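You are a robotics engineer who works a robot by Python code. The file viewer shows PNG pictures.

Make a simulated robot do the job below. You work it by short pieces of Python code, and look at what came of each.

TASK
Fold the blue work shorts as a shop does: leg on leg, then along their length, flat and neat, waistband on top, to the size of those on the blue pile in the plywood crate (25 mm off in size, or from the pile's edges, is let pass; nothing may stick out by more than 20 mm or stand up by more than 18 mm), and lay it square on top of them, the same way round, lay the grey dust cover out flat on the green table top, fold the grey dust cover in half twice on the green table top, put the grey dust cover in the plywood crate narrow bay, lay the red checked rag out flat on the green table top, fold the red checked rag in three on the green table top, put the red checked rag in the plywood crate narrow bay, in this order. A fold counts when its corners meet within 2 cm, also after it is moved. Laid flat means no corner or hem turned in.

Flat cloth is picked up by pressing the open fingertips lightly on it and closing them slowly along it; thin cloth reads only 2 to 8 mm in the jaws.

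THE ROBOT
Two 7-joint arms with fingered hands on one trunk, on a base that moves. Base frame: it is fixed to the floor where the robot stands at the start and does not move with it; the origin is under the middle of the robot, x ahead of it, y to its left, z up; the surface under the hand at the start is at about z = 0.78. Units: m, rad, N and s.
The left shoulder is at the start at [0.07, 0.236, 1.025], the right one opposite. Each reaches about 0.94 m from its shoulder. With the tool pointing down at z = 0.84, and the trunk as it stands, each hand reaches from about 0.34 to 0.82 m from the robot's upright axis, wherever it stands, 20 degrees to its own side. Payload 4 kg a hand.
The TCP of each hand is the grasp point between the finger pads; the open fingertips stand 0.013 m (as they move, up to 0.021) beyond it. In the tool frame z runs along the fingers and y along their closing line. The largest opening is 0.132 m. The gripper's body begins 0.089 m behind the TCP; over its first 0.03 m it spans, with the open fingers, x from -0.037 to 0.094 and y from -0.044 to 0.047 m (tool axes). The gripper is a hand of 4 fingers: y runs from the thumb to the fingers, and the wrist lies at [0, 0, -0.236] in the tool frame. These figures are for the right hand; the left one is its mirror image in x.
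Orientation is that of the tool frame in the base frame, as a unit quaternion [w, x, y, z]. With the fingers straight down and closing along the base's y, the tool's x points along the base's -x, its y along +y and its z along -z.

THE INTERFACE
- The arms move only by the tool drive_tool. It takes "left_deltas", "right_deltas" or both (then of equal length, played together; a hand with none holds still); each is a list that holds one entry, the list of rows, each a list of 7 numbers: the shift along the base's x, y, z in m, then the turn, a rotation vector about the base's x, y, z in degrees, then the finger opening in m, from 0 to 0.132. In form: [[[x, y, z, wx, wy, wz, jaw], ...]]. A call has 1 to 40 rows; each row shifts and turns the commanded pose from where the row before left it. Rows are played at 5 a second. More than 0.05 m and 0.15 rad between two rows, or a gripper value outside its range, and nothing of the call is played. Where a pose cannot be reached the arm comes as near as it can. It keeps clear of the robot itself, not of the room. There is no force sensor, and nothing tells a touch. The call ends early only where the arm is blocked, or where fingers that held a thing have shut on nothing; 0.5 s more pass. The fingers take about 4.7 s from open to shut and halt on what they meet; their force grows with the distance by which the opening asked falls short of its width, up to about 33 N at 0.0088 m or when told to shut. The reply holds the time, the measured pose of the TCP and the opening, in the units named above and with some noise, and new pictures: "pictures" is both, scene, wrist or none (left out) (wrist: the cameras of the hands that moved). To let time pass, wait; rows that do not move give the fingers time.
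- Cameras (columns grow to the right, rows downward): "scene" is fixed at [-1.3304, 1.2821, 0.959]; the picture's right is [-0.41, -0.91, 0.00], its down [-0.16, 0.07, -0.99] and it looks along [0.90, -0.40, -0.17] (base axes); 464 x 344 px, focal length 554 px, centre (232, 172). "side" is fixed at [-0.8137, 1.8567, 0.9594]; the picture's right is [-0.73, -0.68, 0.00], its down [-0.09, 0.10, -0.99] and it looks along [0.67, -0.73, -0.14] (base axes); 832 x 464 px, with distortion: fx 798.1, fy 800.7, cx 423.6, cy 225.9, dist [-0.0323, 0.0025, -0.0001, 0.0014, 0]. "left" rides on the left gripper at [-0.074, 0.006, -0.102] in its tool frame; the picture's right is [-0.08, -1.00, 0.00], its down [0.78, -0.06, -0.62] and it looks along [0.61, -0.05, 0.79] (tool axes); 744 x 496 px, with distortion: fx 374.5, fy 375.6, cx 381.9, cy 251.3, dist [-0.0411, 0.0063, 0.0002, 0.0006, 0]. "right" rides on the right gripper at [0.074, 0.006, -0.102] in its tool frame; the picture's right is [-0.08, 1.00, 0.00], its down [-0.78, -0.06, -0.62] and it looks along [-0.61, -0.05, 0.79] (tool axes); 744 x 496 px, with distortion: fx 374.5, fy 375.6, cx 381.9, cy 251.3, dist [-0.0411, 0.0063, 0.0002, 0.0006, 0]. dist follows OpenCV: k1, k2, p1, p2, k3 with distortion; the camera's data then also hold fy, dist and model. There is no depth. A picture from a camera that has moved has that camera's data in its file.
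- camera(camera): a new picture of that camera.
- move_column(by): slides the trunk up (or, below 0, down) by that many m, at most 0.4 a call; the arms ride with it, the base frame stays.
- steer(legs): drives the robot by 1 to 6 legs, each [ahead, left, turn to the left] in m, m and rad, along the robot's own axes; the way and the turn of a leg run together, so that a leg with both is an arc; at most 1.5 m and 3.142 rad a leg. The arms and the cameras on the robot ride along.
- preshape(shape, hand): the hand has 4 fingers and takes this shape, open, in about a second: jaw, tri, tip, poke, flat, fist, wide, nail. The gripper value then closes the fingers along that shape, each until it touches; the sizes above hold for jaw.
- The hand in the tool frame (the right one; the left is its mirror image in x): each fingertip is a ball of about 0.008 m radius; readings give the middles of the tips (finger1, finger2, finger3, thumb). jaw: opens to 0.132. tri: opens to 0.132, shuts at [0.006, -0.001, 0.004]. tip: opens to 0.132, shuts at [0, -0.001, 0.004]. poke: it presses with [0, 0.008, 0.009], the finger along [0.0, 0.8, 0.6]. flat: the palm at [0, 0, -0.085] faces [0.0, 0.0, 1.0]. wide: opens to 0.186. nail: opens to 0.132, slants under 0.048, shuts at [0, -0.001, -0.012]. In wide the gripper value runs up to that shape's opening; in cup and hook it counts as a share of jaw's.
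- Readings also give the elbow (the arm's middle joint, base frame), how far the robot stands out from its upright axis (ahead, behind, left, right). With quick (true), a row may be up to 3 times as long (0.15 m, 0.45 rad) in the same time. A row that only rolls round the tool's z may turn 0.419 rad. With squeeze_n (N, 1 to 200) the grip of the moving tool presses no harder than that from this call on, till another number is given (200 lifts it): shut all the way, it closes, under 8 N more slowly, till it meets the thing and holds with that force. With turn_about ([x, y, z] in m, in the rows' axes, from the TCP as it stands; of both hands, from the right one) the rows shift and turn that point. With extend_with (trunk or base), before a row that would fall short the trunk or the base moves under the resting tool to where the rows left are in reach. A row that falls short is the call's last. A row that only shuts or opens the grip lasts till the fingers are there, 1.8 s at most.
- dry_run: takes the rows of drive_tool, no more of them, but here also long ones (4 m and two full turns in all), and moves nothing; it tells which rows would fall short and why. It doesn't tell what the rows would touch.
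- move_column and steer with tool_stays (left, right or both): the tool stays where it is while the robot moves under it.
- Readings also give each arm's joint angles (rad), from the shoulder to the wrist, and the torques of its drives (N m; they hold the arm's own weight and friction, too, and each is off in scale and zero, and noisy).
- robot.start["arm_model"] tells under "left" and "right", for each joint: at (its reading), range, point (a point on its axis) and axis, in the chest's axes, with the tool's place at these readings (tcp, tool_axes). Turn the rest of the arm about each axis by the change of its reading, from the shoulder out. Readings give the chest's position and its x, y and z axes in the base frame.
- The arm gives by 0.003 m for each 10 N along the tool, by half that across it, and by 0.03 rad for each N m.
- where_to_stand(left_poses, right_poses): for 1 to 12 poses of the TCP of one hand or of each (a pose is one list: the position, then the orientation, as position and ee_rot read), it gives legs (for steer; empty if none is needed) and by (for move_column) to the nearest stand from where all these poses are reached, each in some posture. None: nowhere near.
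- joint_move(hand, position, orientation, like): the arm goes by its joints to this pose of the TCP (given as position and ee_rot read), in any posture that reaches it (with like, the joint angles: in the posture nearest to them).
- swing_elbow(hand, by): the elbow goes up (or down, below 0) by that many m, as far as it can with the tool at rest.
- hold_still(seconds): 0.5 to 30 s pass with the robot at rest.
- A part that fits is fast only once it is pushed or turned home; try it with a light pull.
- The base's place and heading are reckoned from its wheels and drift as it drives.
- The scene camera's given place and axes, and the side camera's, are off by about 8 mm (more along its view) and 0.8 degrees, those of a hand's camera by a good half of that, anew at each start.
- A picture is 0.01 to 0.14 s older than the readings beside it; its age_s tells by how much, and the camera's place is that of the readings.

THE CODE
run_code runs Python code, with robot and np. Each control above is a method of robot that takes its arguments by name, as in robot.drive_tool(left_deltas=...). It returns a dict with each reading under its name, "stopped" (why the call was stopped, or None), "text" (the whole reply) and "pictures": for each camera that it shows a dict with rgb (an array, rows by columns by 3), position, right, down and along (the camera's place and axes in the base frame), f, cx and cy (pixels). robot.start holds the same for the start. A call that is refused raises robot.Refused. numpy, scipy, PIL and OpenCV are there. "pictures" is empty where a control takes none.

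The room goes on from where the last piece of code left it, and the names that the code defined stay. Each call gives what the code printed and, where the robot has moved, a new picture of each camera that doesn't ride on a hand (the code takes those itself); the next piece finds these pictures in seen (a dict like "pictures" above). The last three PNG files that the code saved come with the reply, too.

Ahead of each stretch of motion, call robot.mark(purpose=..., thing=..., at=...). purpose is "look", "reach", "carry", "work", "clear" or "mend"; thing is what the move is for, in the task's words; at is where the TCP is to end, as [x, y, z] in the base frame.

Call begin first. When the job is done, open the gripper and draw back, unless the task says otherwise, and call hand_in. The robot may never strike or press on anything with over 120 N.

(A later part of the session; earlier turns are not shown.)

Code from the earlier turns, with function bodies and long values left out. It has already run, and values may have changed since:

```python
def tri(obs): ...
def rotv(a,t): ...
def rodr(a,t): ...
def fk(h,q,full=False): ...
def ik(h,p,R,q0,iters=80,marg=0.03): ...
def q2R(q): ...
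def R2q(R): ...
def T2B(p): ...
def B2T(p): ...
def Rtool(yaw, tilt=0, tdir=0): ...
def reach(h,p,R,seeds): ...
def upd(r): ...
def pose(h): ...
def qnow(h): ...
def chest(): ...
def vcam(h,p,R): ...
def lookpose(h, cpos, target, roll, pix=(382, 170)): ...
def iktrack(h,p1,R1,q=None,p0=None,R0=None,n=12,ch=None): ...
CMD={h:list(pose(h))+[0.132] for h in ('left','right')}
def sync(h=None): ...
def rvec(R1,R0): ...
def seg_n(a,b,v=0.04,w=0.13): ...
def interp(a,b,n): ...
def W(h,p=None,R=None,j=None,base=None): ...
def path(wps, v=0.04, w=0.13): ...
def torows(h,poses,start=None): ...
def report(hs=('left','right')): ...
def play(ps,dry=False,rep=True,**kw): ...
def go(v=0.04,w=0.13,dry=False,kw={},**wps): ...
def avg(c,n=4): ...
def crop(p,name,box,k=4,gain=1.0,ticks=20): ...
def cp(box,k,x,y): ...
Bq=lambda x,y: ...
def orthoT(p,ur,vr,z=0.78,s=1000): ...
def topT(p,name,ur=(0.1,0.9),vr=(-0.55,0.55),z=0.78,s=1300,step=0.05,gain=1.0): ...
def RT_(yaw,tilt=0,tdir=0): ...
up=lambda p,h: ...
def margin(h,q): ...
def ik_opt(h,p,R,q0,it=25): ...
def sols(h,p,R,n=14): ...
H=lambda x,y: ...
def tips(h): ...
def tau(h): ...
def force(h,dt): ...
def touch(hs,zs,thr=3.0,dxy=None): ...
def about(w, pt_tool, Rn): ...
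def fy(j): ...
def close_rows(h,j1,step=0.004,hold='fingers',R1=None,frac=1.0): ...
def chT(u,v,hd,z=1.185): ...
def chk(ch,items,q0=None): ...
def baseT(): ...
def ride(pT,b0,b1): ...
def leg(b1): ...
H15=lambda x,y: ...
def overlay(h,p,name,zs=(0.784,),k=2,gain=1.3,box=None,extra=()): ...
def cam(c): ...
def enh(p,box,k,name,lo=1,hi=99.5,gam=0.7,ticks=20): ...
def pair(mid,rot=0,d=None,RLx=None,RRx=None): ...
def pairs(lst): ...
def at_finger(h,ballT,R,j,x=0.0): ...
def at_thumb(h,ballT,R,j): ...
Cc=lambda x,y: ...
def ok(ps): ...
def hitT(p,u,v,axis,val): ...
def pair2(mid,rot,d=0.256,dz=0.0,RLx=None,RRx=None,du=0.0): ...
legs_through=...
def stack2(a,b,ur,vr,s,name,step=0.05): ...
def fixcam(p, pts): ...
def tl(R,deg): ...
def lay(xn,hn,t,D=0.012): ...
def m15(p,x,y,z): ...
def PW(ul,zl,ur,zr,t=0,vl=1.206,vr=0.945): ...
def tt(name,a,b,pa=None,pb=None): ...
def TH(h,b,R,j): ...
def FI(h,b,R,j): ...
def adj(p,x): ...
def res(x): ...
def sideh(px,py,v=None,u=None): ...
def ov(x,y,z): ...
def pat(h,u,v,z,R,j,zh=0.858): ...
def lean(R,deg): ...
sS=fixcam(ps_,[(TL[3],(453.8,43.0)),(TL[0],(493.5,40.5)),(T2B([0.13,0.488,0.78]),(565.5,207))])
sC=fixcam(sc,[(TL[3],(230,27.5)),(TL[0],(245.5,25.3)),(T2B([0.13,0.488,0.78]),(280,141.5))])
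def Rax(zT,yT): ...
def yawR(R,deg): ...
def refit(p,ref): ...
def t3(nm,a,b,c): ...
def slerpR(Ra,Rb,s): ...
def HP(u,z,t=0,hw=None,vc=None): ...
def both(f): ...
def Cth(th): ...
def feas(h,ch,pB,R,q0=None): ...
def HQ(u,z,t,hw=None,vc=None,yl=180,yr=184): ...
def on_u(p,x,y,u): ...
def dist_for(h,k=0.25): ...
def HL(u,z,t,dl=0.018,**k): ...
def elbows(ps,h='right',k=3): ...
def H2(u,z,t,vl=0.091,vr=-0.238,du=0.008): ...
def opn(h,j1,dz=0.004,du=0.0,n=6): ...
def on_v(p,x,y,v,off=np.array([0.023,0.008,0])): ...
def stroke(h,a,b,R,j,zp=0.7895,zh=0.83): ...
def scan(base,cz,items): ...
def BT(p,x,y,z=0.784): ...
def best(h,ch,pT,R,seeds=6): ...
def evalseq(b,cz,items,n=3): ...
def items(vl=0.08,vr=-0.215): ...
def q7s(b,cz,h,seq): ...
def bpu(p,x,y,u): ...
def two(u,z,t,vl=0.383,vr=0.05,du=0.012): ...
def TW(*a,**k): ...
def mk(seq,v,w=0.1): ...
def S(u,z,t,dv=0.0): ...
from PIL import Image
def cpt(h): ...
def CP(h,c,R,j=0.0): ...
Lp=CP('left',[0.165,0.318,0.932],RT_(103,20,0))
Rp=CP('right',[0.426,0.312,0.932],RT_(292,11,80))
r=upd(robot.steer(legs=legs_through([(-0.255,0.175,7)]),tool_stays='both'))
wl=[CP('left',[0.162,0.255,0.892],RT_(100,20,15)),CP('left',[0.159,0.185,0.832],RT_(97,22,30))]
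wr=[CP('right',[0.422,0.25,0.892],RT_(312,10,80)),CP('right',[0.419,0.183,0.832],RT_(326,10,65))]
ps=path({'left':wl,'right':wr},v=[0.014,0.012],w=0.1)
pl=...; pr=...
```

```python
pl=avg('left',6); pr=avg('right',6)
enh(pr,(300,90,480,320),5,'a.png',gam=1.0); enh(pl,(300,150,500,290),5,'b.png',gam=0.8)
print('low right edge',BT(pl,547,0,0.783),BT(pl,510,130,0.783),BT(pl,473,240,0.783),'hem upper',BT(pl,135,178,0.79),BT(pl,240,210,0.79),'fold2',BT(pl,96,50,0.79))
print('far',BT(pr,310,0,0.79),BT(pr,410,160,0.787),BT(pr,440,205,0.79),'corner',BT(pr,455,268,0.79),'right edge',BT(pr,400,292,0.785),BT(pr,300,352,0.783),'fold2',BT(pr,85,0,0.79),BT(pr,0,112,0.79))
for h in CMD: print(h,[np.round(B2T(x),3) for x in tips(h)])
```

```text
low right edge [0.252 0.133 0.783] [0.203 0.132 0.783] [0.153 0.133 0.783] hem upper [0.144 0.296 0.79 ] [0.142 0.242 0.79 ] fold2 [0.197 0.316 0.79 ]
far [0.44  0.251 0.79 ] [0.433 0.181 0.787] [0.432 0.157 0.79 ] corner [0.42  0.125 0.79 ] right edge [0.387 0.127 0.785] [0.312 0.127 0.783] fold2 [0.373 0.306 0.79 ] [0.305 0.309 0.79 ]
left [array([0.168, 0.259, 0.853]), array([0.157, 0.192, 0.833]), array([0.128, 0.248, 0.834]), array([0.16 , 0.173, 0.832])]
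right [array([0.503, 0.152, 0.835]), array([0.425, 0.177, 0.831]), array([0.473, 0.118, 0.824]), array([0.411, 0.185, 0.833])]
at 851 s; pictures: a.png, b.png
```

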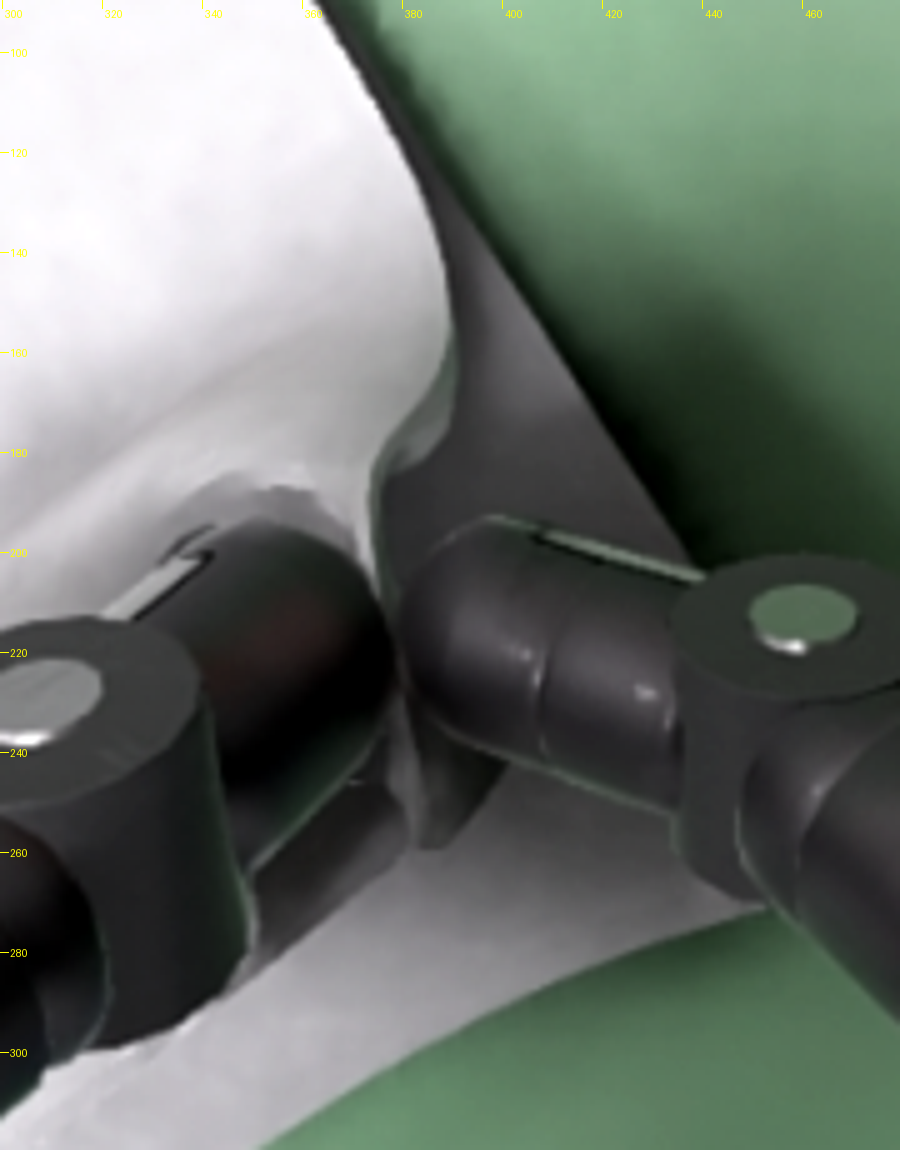

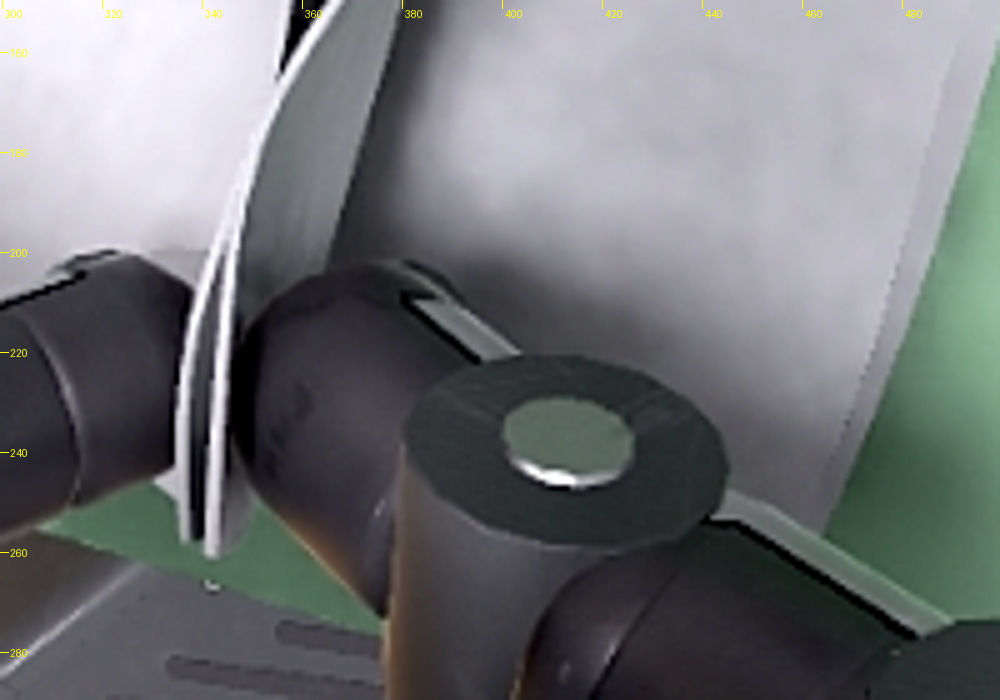

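```python
wl=[CP('left',[0.157,0.163,0.811],RT_(97,22,30)),CP('left',[0.156,0.154,0.799],RT_(97,22,30))]
wr=[CP('right',[0.419,0.156,0.813],RT_(330,10,65)),CP('right',[0.419,0.145,0.802],RT_(331,10,62))]
ps=path({'left':wl,'right':wr},v=[0.009,0.005],w=0.1)
if ok(ps):
    play(ps)
    pl=avg('left',3); pr=avg('right',3)
    Image.fromarray(np.hstack([pl['rgb'],pr['rgb']])).save('b.png')
    ps_=refit(avg('side',6),sS); enh(ps_,(440,150,640,220),6,'a.png',gam=0.9,ticks=10)
    for h in CMD: print(h,[np.round(B2T(x),3) for x in tips(h)])
```

```text
every row is in reach
left fingertips at the last pose, as now bent (base frame): [[0.117, 0.257, 0.821], [0.12, 0.189, 0.801], [0.08, 0.238, 0.8], [0.125, 0.172, 0.8]]
right fingertips at the last pose, as now bent (base frame): [[0.471, 0.218, 0.808], [0.39, 0.221, 0.802], [0.452, 0.178, 0.797], [0.374, 0.226, 0.803]]
left pos [0.1256 0.1704 0.8003] T [0.1566 0.1425 0.8003] err [ 0.3 -2.2  0.2] roterr [-0.  -0.2  0.1] jaw 0.0077 q [ 1.7  -0.38 -2.14  1.7  -1.24 -0.2  -1.06] elbowT [0.11 0.3  1.26]
right pos [0.384  0.2212 0.8049] T [0.4199 0.1417 0.8049] err [-0.4 -2.3  0.2] roterr [0.1 0.1 0.2] jaw 0.0054 q [ 1.74  0.19 -2.44  1.18 -0.63  0.41 -2.91] elbowT [ 0.19 -0.05  1.27]
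t 853.3 base [-0.2873, 0.1203, 0.322] chest [-0.2844, 0.1213, 1.2347]
left [array([0.165, 0.228, 0.82 ]), array([0.154, 0.162, 0.8  ]), array([0.125, 0.217, 0.801]), array([0.157, 0.143, 0.799])]
right [array([0.506, 0.12 , 0.808]), array([0.426, 0.139, 0.802]), array([0.478, 0.084, 0.796]), array([0.411, 0.146, 0.803])]
at 853 s; pictures: scene, side, b.png, a.png
```

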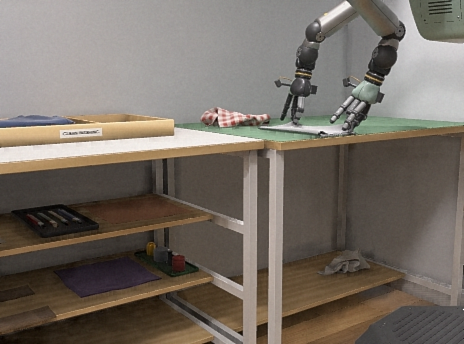

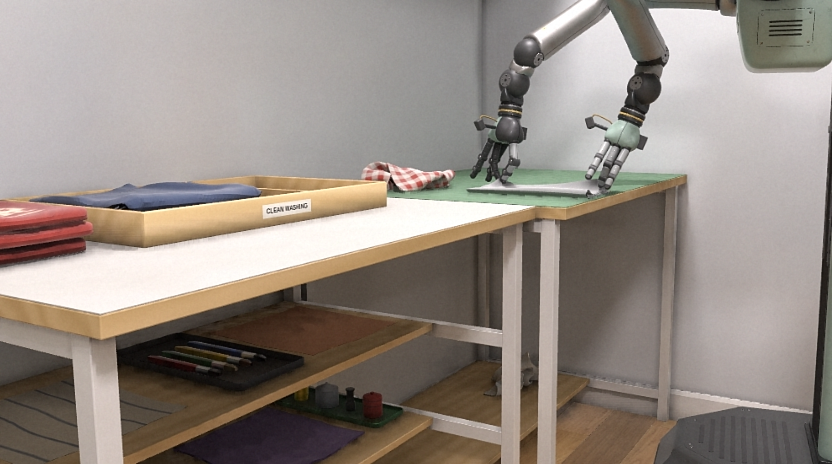

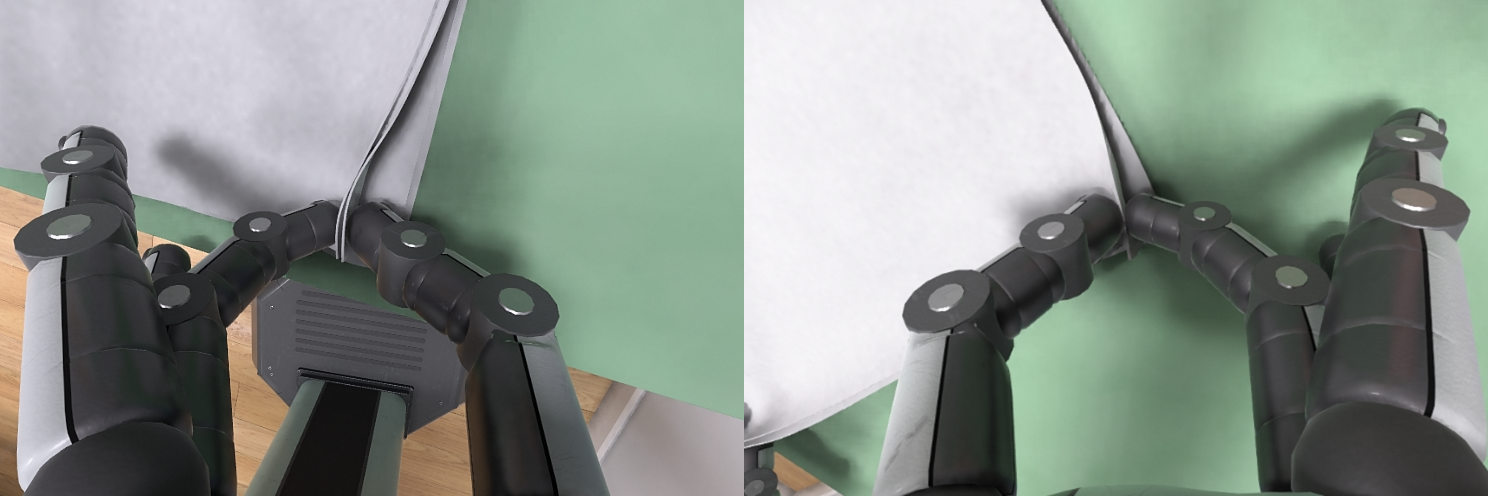

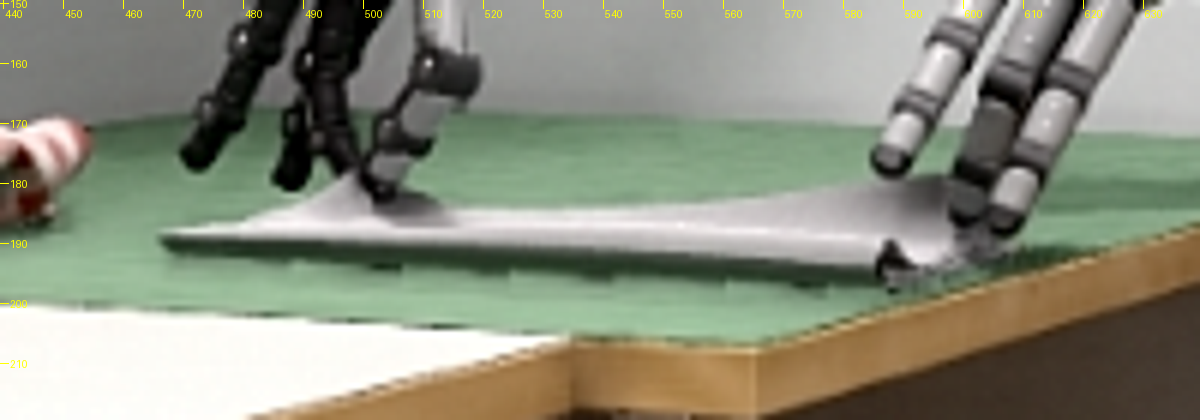

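```python
RL=CMD['left'][1]; RR=CMD['right'][1]
tl=B2T(tips('left')[3]); fr=B2T(tips('right')[1])
dl=np.array([np.cos(np.radians(277)),np.sin(np.radians(277)),0]); dr=np.array([np.cos(np.radians(325)),np.sin(np.radians(325)),0])
wl=[];wr=[]
for s,dz,j in [(0.002,0,0.011),(0.009,0,0.018),(0.017,0.001,0.025),(0.025,0.003,0.032),(0.033,0.008,0.039),(0.036,0.025,0.046),(0.034,0.055,0.052)]:
    wl.append(TH('left',tl+dl*s+[0,0,dz],RL,j)); wr.append(FI('right',fr+dr*s+[0,0,dz+0.001],RR,j))
ps=path({'left':wl,'right':wr},v=0.02)
print(len(ps['left']),np.round(B2T(ps['left'][0][0])-B2T(CMD['left'][0]),4),np.round(B2T(ps['right'][0][0])-B2T(CMD['right'][0]),4))
if ok(ps):
    robot.mark(purpose='clear',thing='grey dust cover',at=[float(x) for x in ps['left'][-1][0]])
    play(ps)
    pl=avg('left',3); pr=avg('right',3)
    Image.fromarray(np.hstack([pl['rgb'],pr['rgb']])).save('b.png')
    ps_=refit(avg('side',6),sS); enh(ps_,(440,150,640,220),6,'a.png',gam=0.9,ticks=10)
```

```text
8 [-0.0026  0.0106  0.0044] [-0.0053 -0.0003  0.0028]
every row is in reach
left fingertips at the last pose, as now bent (base frame): [[0.116, 0.255, 0.884], [0.118, 0.187, 0.863], [0.078, 0.236, 0.863], [0.124, 0.17, 0.862]]
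right fingertips at the last pose, as now bent (base frame): [[0.477, 0.21, 0.865], [0.395, 0.213, 0.86], [0.457, 0.17, 0.854], [0.379, 0.218, 0.861]]
left pos [0.1235 0.1688 0.8628] T [0.1542 0.1413 0.8628] err [-0.3 -2.4  0.3] roterr [-0.1 -0.2 -0.1] jaw 0.0457 q [ 1.82 -0.34 -2.01  1.8  -1.32 -0.12 -1.03] elbowT [0.11 0.32 1.3 ]
right pos [0.3893 0.2139 0.8629] T [0.4237 0.1335 0.8629] err [ 0.3 -1.7  0.4] roterr [ 0.2 -0.1  0.1] jaw 0.0461 q [ 1.86  0.23 -2.42  1.25 -0.68  0.46 -2.91] elbowT [ 0.18 -0.07  1.31]
t 855.4 base [-0.2874, 0.1203, 0.322] chest [-0.2849, 0.1214, 1.2346]
at 855 s; pictures: scene, side, b.png, a.png
```

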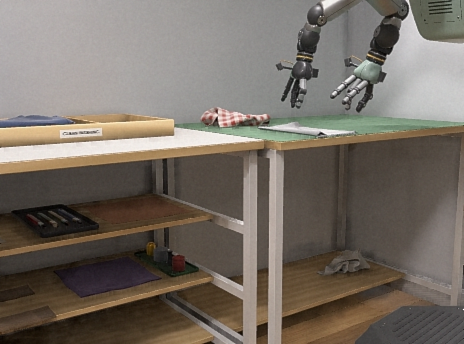

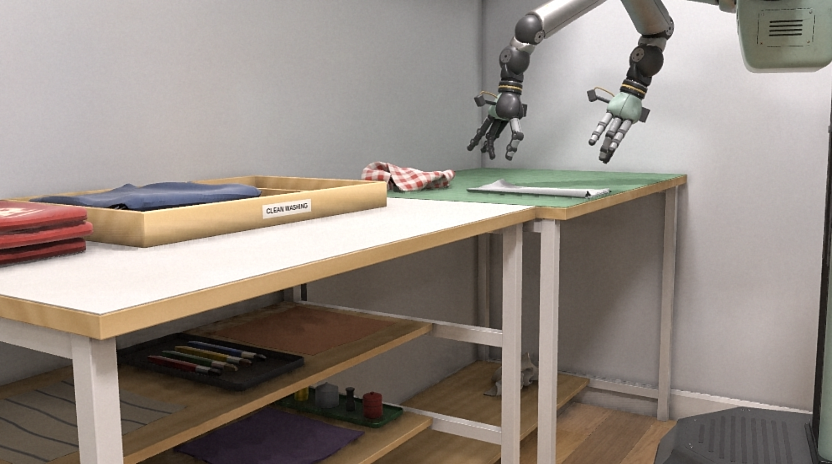

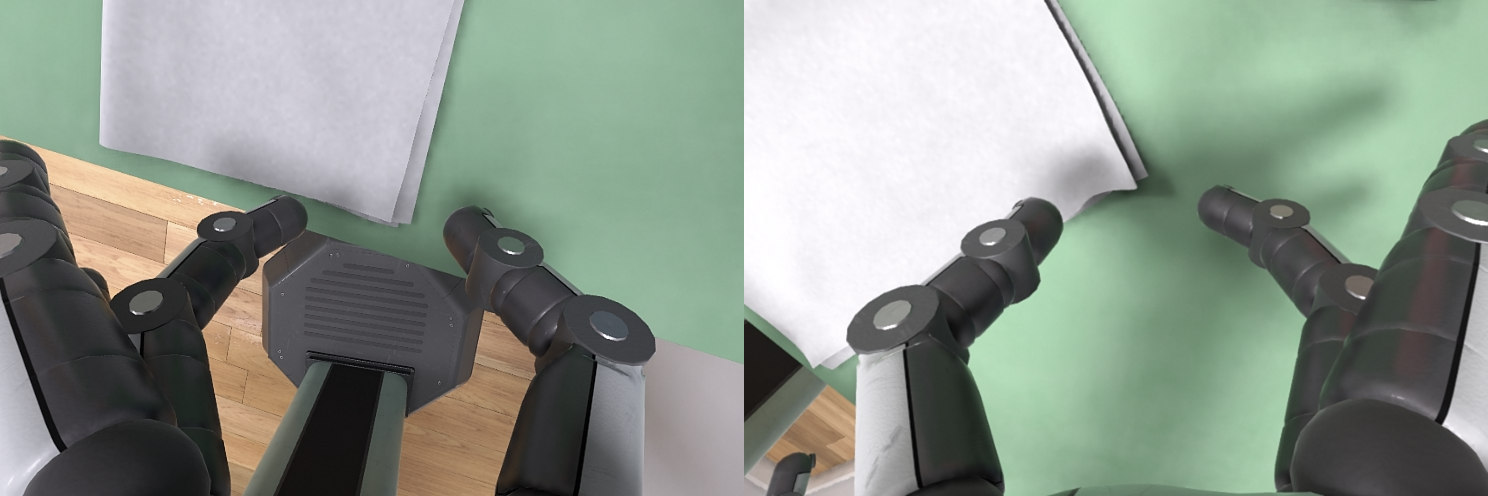

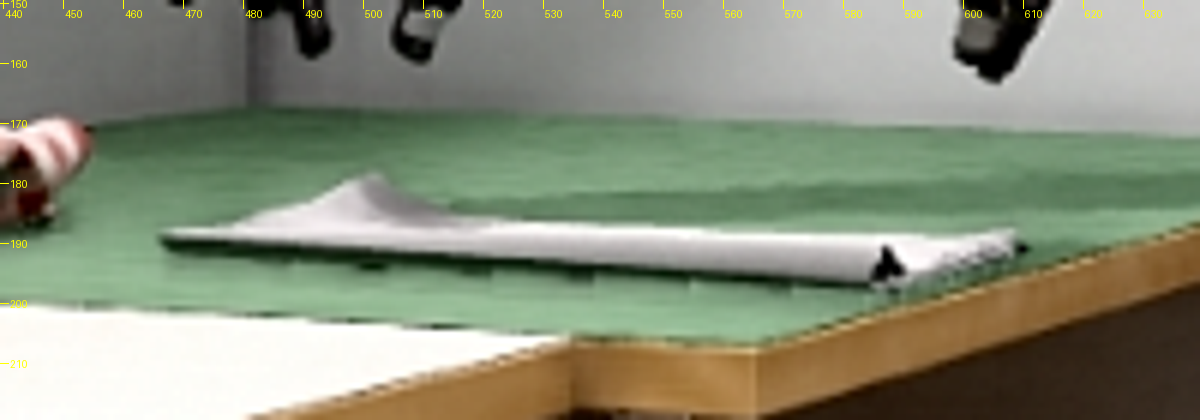

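```python
pl=avg('left',8); pr=avg('right',8); ps_=refit(avg('side',10),sS); pc_=refit(avg('scene',10),sC)
enh(pl,(350,170,440,240),12,'a.png',gam=1.0,ticks=10); enh(ps_,(575,178,620,205),24,'b.png',gam=0.8,ticks=5); enh(pr,(320,110,430,230),8,'c.png',gam=1.0,ticks=10)
print('top corner',BT(pl,392,222,0.789),'low',BT(pl,411,223,0.783),'fold2 near',BT(pl,100,146,0.79),BT(pl,102,0,0.79))
print('far top',BT(pr,393,188,0.805),'far low',BT(pr,404,177,0.792))
for n,a,b,p in [('fold2near',(586,192),(100,146),pl),('fartop',(501.5,178.5),(393,188),pr),('neartop',(608,188.5),(392,222),pl)]:
    X,e=tri([(ps_,*a),(p,*b)]); print(n,np.round(B2T(X),3),e)
```

```text
top corner [0.141 0.14  0.789] low [0.142 0.13  0.783] fold2 near [0.144 0.309 0.79 ] [0.217 0.308 0.79 ]
far top [0.423 0.125 0.805] far low [0.429 0.123 0.792]
fold2near [0.146 0.31  0.789] [array([0.9, 0.1]), array([-1.2, -3.7])]
fartop [0.429 0.127 0.799] [array([ 2.8, -0.8]), array([  7.5, -13.4])]
neartop [0.146 0.142 0.784] [array([ 2.7, -0.5]), array([ -0.9, -11.6])]
at 855 s; pictures: a.png, b.png, c.png
```

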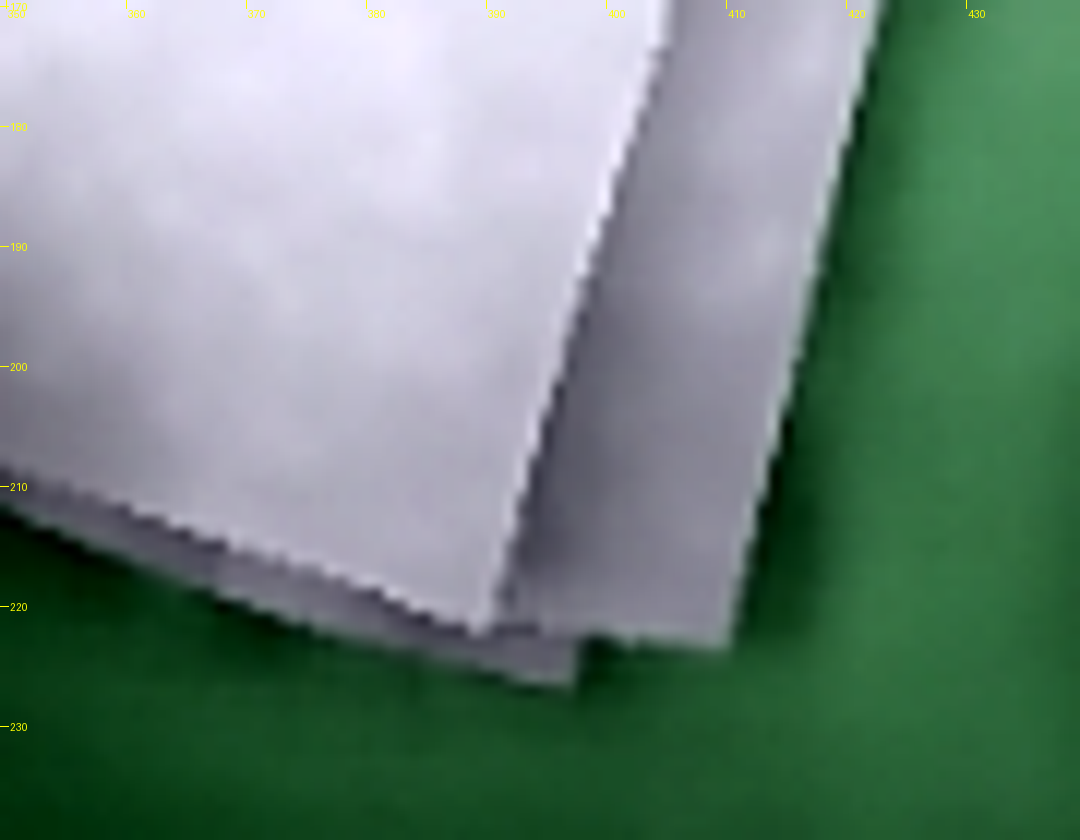

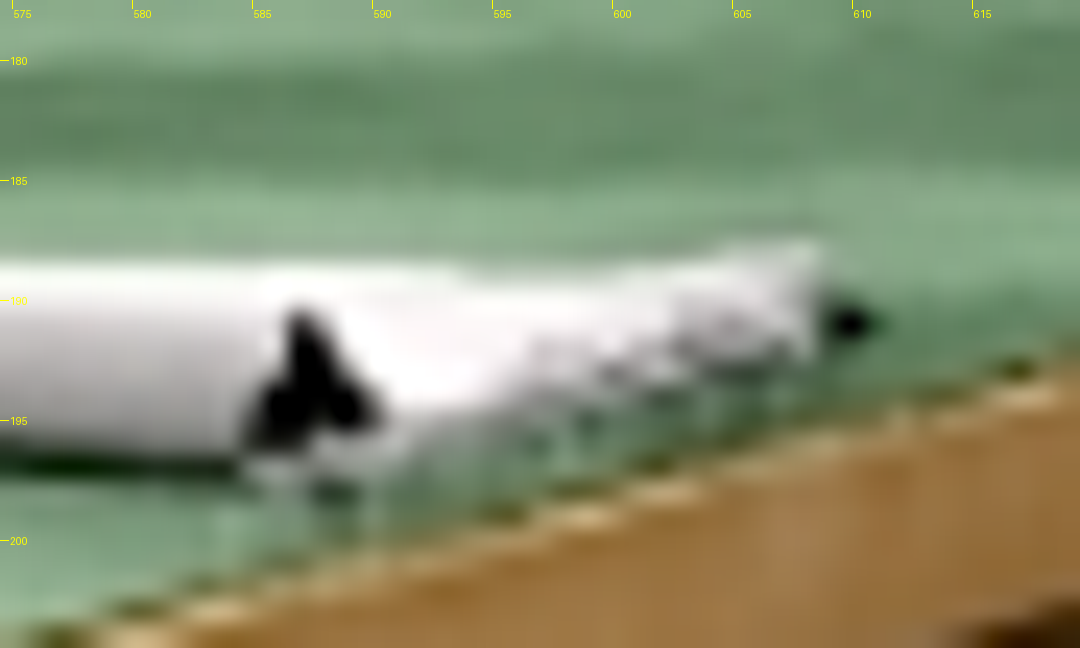

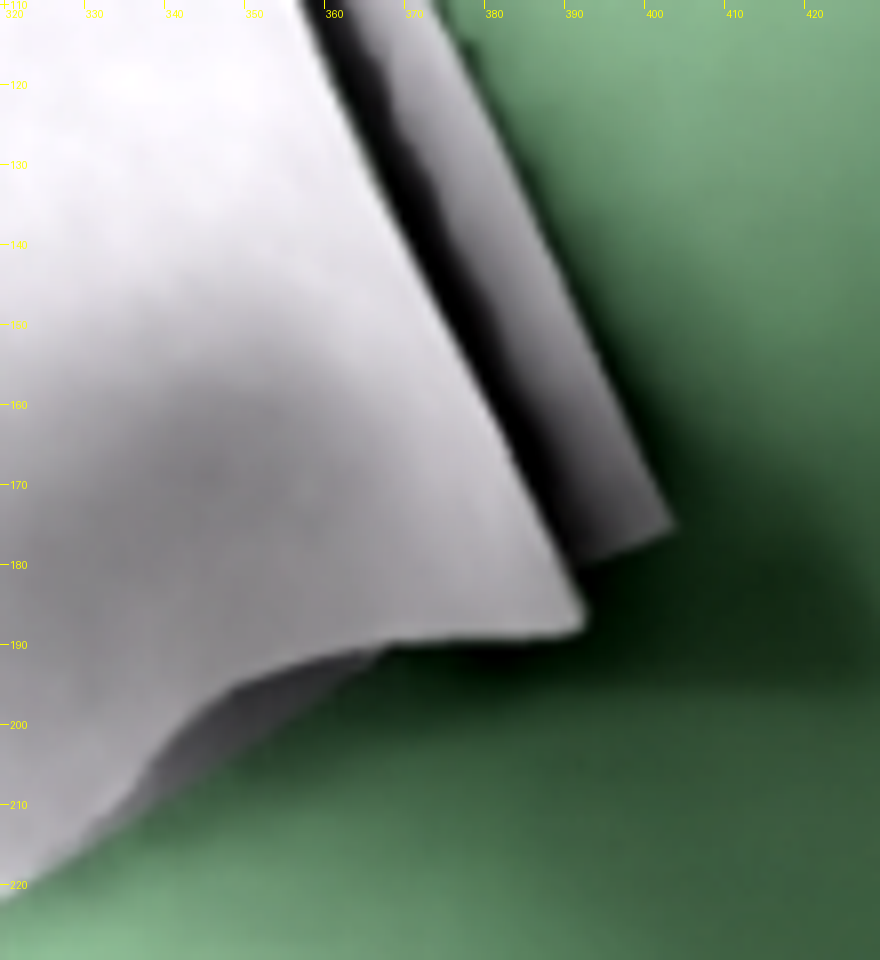

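```python
print('front edge',BT(pl,0,137,0.78),BT(pl,160,190,0.78),BT(pl,455,273,0.78),BT(pl,700,349,0.78))
print('base outline',[BT(pl,*q,0.12) for q in [(263,262),(263,345),(298,385),(470,377),(481,315),(300,233),(440,268)]], baseT())
for base in [(-0.37,0.23,0),(-0.37,0.26,0)]:
    scan(base,1.235,{'left':[([0.03,0.45,0.86],RT_(170,15,0)),([0.14,0.31,0.775],RT_(180,40,0)),([0.12,0.31,0.79],RT_(180,40,0)),([0.2,0.31,1.12],RT_(180,20,0))],
      'right':[([0.175,0.305,0.80],RT_(270,0,0)),([0.137,0.33,0.80],RT_(270,0,0)),([0.14,0.18,0.775],RT_(180,40,0)),([0.12,0.18,0.79],RT_(180,40,0)),([0.2,0.18,1.12],RT_(180,20,0))]})
```

```text
front edge [0.132 0.387 0.78 ] [0.124 0.278 0.78 ] [0.119 0.099 0.78 ] [ 0.111 -0.048  0.78 ]
base outline [array([-0.202,  0.464,  0.12 ]), array([-0.444,  0.435,  0.12 ]), array([-0.543,  0.319,  0.12 ]), array([-0.375, -0.129,  0.12 ]), array([-0.194, -0.103,  0.12 ]), array([-0.102,  0.38 ,  0.12 ]), array([-0.101,  0.027,  0.12 ])] (np.float64(-0.2555892543088884), np.float64(0.17487167604225212), np.float64(7.115018596529069))
(-0.37, 0.23, 0) 1.235 
    l ['0.000/0.12', '0.000/0.40', '0.000/0.24', '0.000/0.35']
    r ['0.000/0.22/0.08', '0.000/0.20/0.09', '0.000/0.27/-0.09', '0.000/0.22/-0.04', '0.000/0.37/-0.06']
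(-0.37, 0.26, 0) 1.235 
    l ['0.000/0.13', '0.000/0.28', '0.000/0.22', '0.000/0.37']
    r ['0.000/0.31/0.08', '0.000/0.29/0.09', '0.000/0.39/-0.12', '0.000/0.45/-0.15', '0.113/0.03/0.05']
at 855 s; pictures: none, as the robot has not moved
```

```python
robot.mark(purpose='reach',thing='grey dust cover',at=[float(x) for x in T2B([0.175,0.30,0.80])])
r=upd(robot.steer(legs=legs_through([(-0.37,0.232,0)]))); print(r['stopped'])
for h in ('left','right'): upd(robot.preshape(shape='jaw',hand=h))
sync()
for h in CMD: CMD[h][2]=0.132
R270=RT_(270,0,0)
ps=path({'left':[(T2B([0.03,0.30,0.865]),RT_(140,18,10),0.095),(T2B([0.035,0.44,0.85]),RT_(175,20,0),0.06)],'right':[(T2B([0.25,0.20,0.865]),RT_(300,4,0),0.095),(T2B([0.18,0.30,0.85]),R270,0.05)]},v=0.03,w=0.13)
print(len(ps['left']))
if ok(ps):
    play(ps)
    pl=avg('left',3); pr=avg('right',3)
    Image.fromarray(np.hstack([pl['rgb'],pr['rgb']])).save('b.png')
```

```text
None
12
every row is in reach
left fingertips at the last pose, as now bent (base frame): [[-0.122, 0.455, 0.821], [-0.12, 0.432, 0.82], [-0.117, 0.409, 0.819], [0.019, 0.446, 0.872]]
right fingertips at the last pose, as now bent (base frame): [[0.155, 0.26, 0.845], [0.132, 0.259, 0.844], [0.11, 0.252, 0.845], [0.104, 0.401, 0.845]]
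left pos [-0.0527  0.4392  0.8501] T [0.0344 0.441  0.8501] err [-0.8  0.9  0.1] roterr [-0.1 -0.1 -0.1] jaw 0.0601 q [ 1.74  0.8  -2.14  2.41 -1.15 -0.6  -0.14] elbowT [-0.05  0.7   1.26]
right pos [0.1172 0.3311 0.8504] T [0.1798 0.3017 0.8504] err [-0.5  1.6  0.4] roterr [-0.2 -0.   0.1] jaw 0.0499 q [ 1.71 -0.14 -2.09  1.18 -1.12  0.32 -1.78] elbowT [0.03 0.07 1.27]
t 862.8 base [-0.4129, 0.1543, 0.191] chest [-0.4104, 0.1576, 1.2363]
at 863 s; pictures: scene, side, b.png
```

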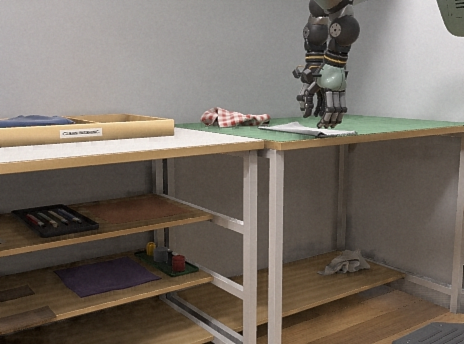

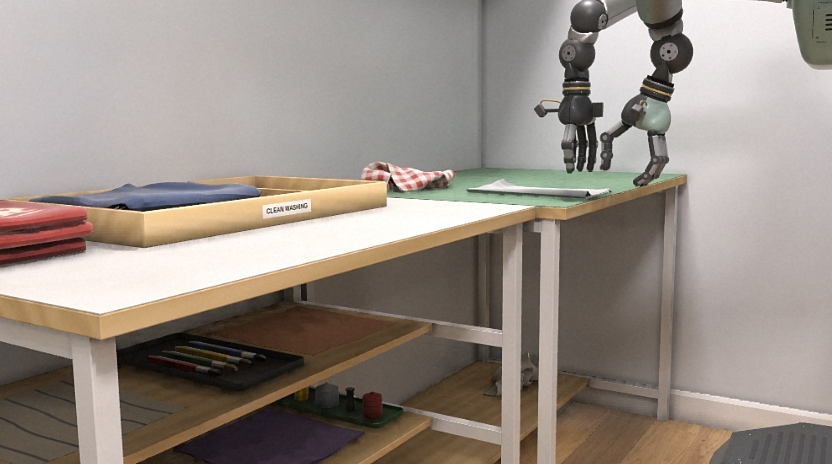

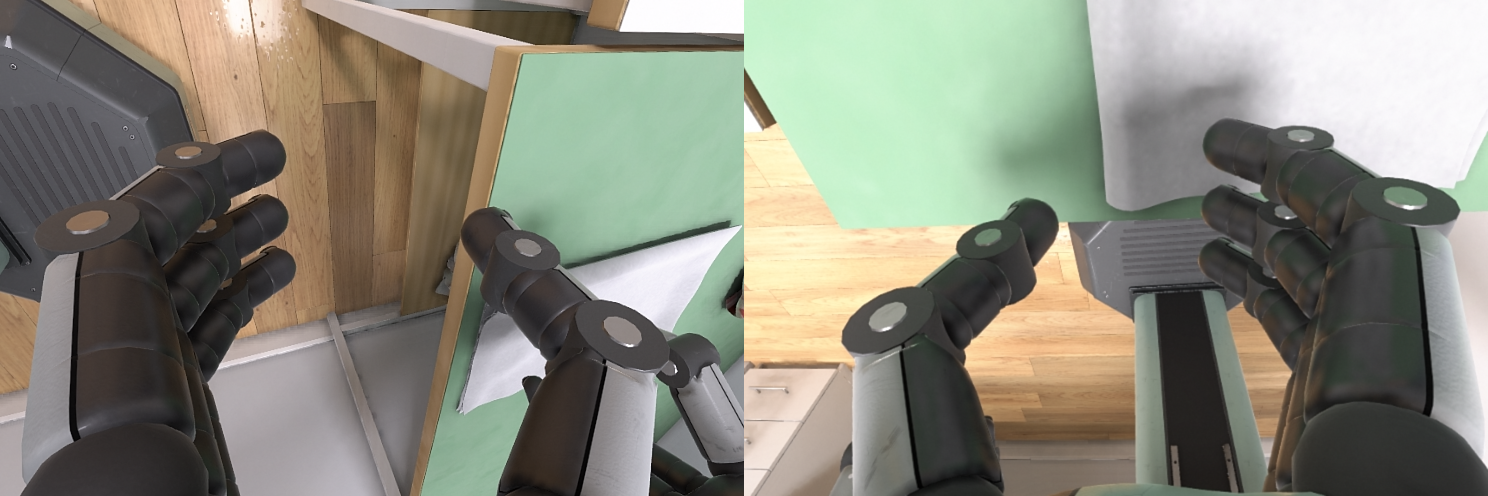

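```python
print('roll edge',BT(pr,362,203,0.79),BT(pr,357,130,0.79),BT(pr,345,0,0.79),'hem',BT(pr,380,211,0.797),BT(pr,430,197,0.788),'corner',BT(pr,715,178,0.787))
print('front',BT(pr,96,228,0.78),BT(pr,400,221,0.78),BT(pr,735,210,0.78))
enh(pr,(320,80,500,240),6,'a.png',gam=1.3)
```

```text
roll edge [0.152 0.313 0.79 ] [0.19  0.312 0.79 ] [0.24 0.31 0.79] hem [0.151 0.304 0.797] [0.152 0.279 0.788] corner [0.152 0.133 0.787]
front [0.143 0.47  0.78 ] [0.133 0.294 0.78 ] [0.126 0.104 0.78 ]
at 863 s; pictures: a.png
```

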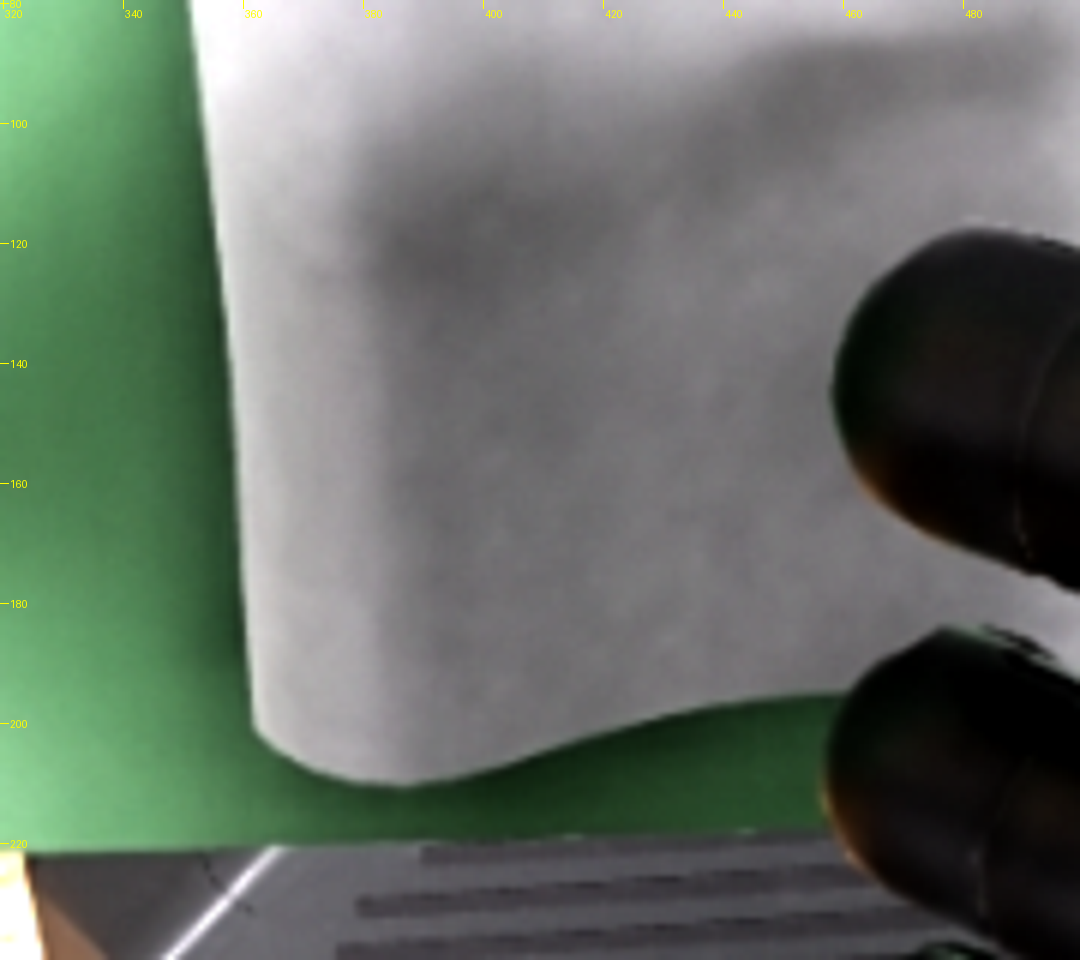

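```python
ps=path({'right':[FI('right',[0.186,0.282,0.815],R270,0.036),FI('right',[0.186,0.283,0.7935],R270,0.034)]},v=[0.016,0.007])
play(ps,rep=False)
t0=tau('right')
cr=close_rows('right',0,0.004,hold='fingers'); play({'right':cr+[cr[-1]]})
print([np.round(B2T(x),3) for x in tips('right')],np.round(force('right',tau('right')-t0),1))
pr=avg('right',4); Image.fromarray(pr['rgb']).save('b.png')
ps_=refit(avg('side',6),sS); enh(ps_,(540,160,640,215),10,'a.png',gam=0.8,ticks=10)
```

```text
right pos [0.126  0.3222 0.7989] T [0.1867 0.2913 0.7989] err [0.5 0.9 0.4] roterr [-0.3 -0.   0.2] jaw 0.0 q [ 1.62 -0.16 -2.15  1.1  -1.05  0.29 -1.82] elbowT [0.03 0.08 1.24]
t 867.6 base [-0.4128, 0.1543, 0.191] chest [-0.4105, 0.1579, 1.2364]
[array([0.209, 0.289, 0.792]), array([0.186, 0.286, 0.791]), array([0.164, 0.29 , 0.794]), array([0.187, 0.299, 0.793])] [ 0.6 -0.   0.1]
at 868 s; pictures: scene, side, b.png, a.png
```

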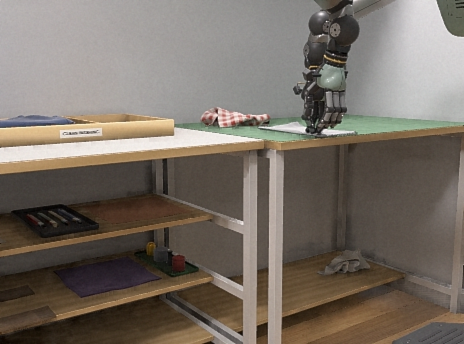

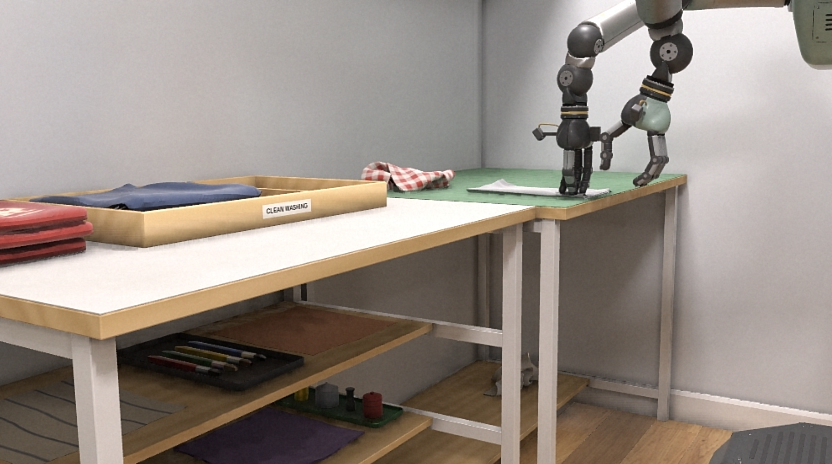

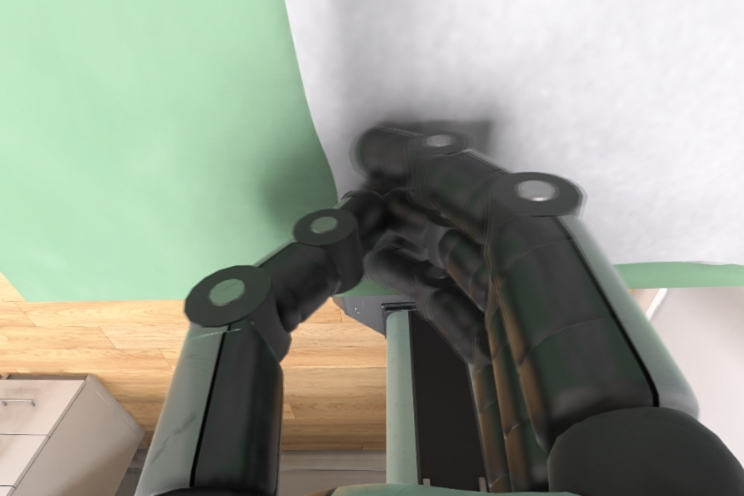

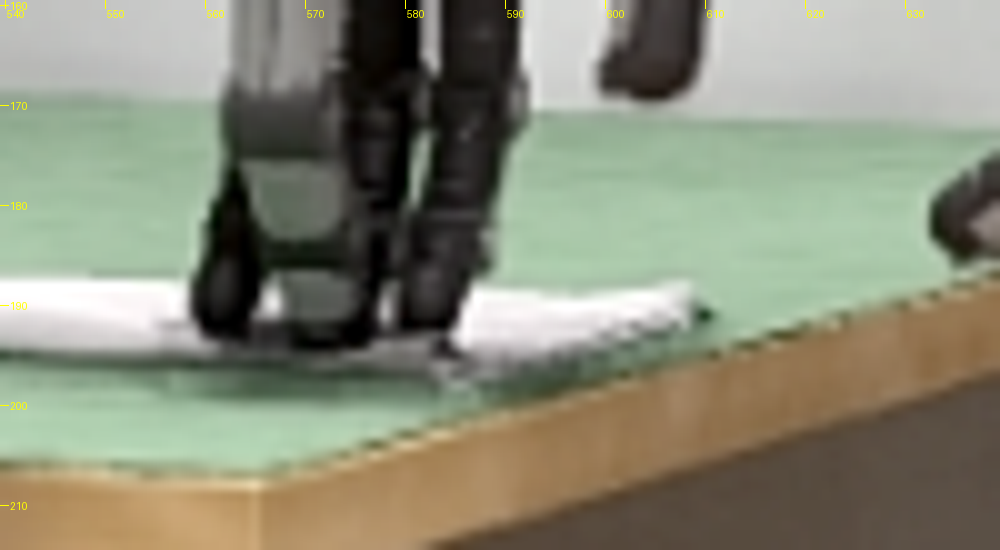

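```python
pr0=avg('right',3); ps0=refit(avg('side',8),sS); pl0=avg('left',4)
t0=tau('right'); p,R,j=CMD['right']
touch(['right'],[p[2]-0.0015,p[2]-0.003,p[2]-0.0045],thr=2.0)
pr=avg('right',3); Image.fromarray(np.hstack([pr0['rgb'],pr['rgb']])).save('b.png')
```

```text
right cmd 0.797 z 0.7985 F [-0.6  0.1  2.9] tipz [0.0011 0.0077 0.002  0.0042] jaw 0.0
at 868 s; pictures: scene, side, b.png
```

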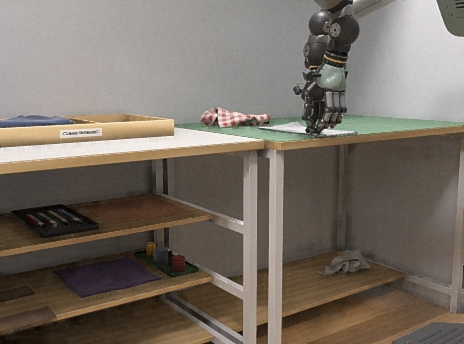

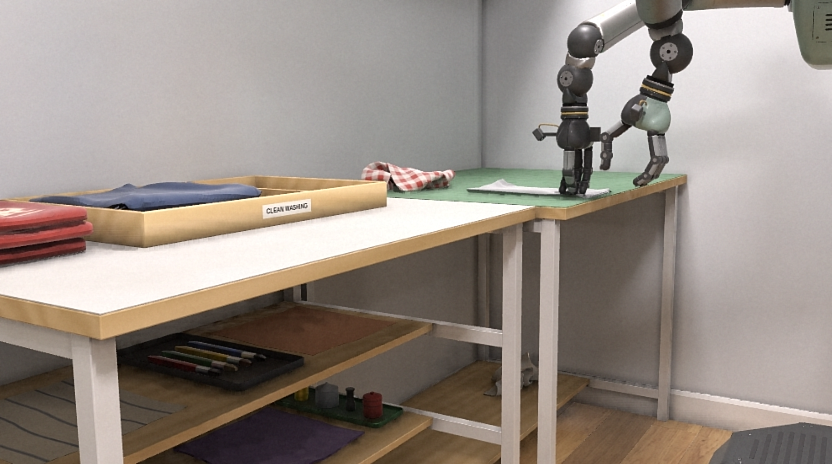

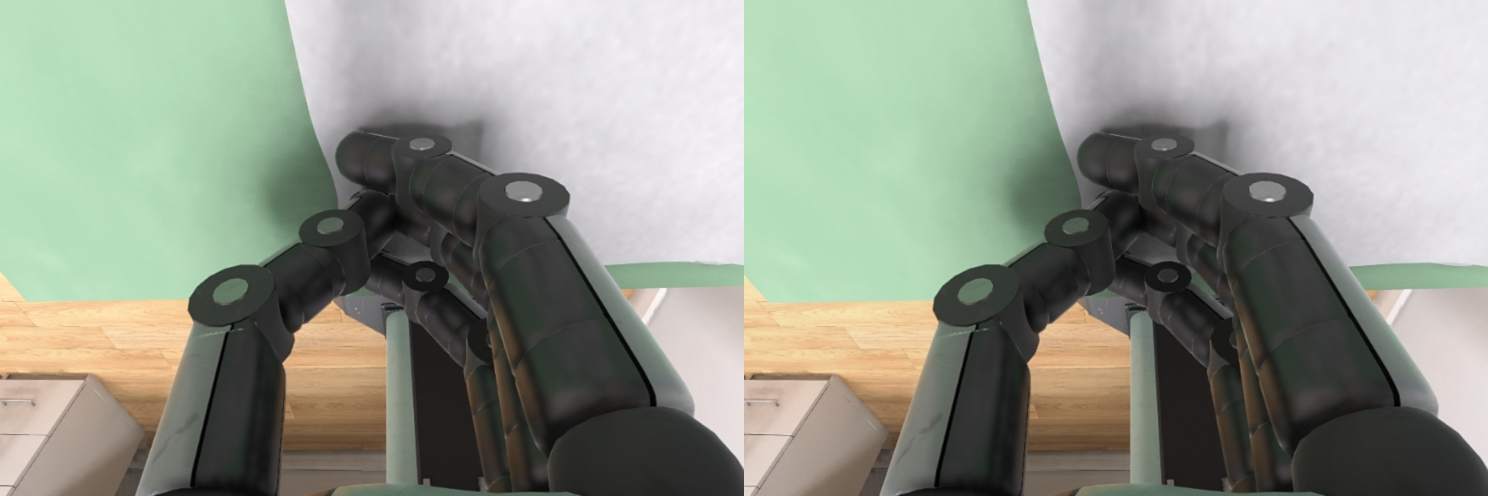

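```python
p,R,j=CMD['right']
robot.mark(purpose='carry',thing='grey dust cover',at=[float(x) for x in p+T2B([-0.043,0,0])])
ps=path({'right':[(p+T2B([-0.016,0,0]),R,0.0)]},v=0.004); play(ps)
pr=avg('right',3); pl=avg('left',4); ps_=refit(avg('side',8),sS)
Image.fromarray(np.hstack([pr0['rgb'],pr['rgb']])).save('b.png')
enh(ps0,(455,170,635,210),7,'a0.png',gam=0.9,ticks=10); enh(ps_,(455,170,635,210),7,'a1.png',gam=0.9,ticks=10)
Image.fromarray(np.vstack([np.array(Image.open('a0.png')),np.array(Image.open('a1.png'))])).save('a.png')
enh(pl0,(430,200,744,440),3,'a0.png',gam=0.9); enh(pl,(430,200,744,440),3,'a1.png',gam=0.9)
Image.fromarray(np.hstack([np.array(Image.open('a0.png')),np.array(Image.open('a1.png'))])).save('c.png')
Image.open('a.png').save('a.png'); Image.open('b.png').save('b.png'); Image.open('c.png').save('c.png')
```

```text
right pos [0.1108 0.3182 0.7986] T [0.171  0.2903 0.7986] err [1.  0.  1.6] roterr [-0.2 -0.1  0.3] jaw 0.0 q [ 1.63 -0.13 -2.13  1.19 -1.06  0.25 -1.78] elbowT [0.03 0.07 1.24]
t 869.7 base [-0.4128, 0.1543, 0.191] chest [-0.4106, 0.1578, 1.2363]
at 870 s; pictures: scene, side, a.png, b.png, c.png
```

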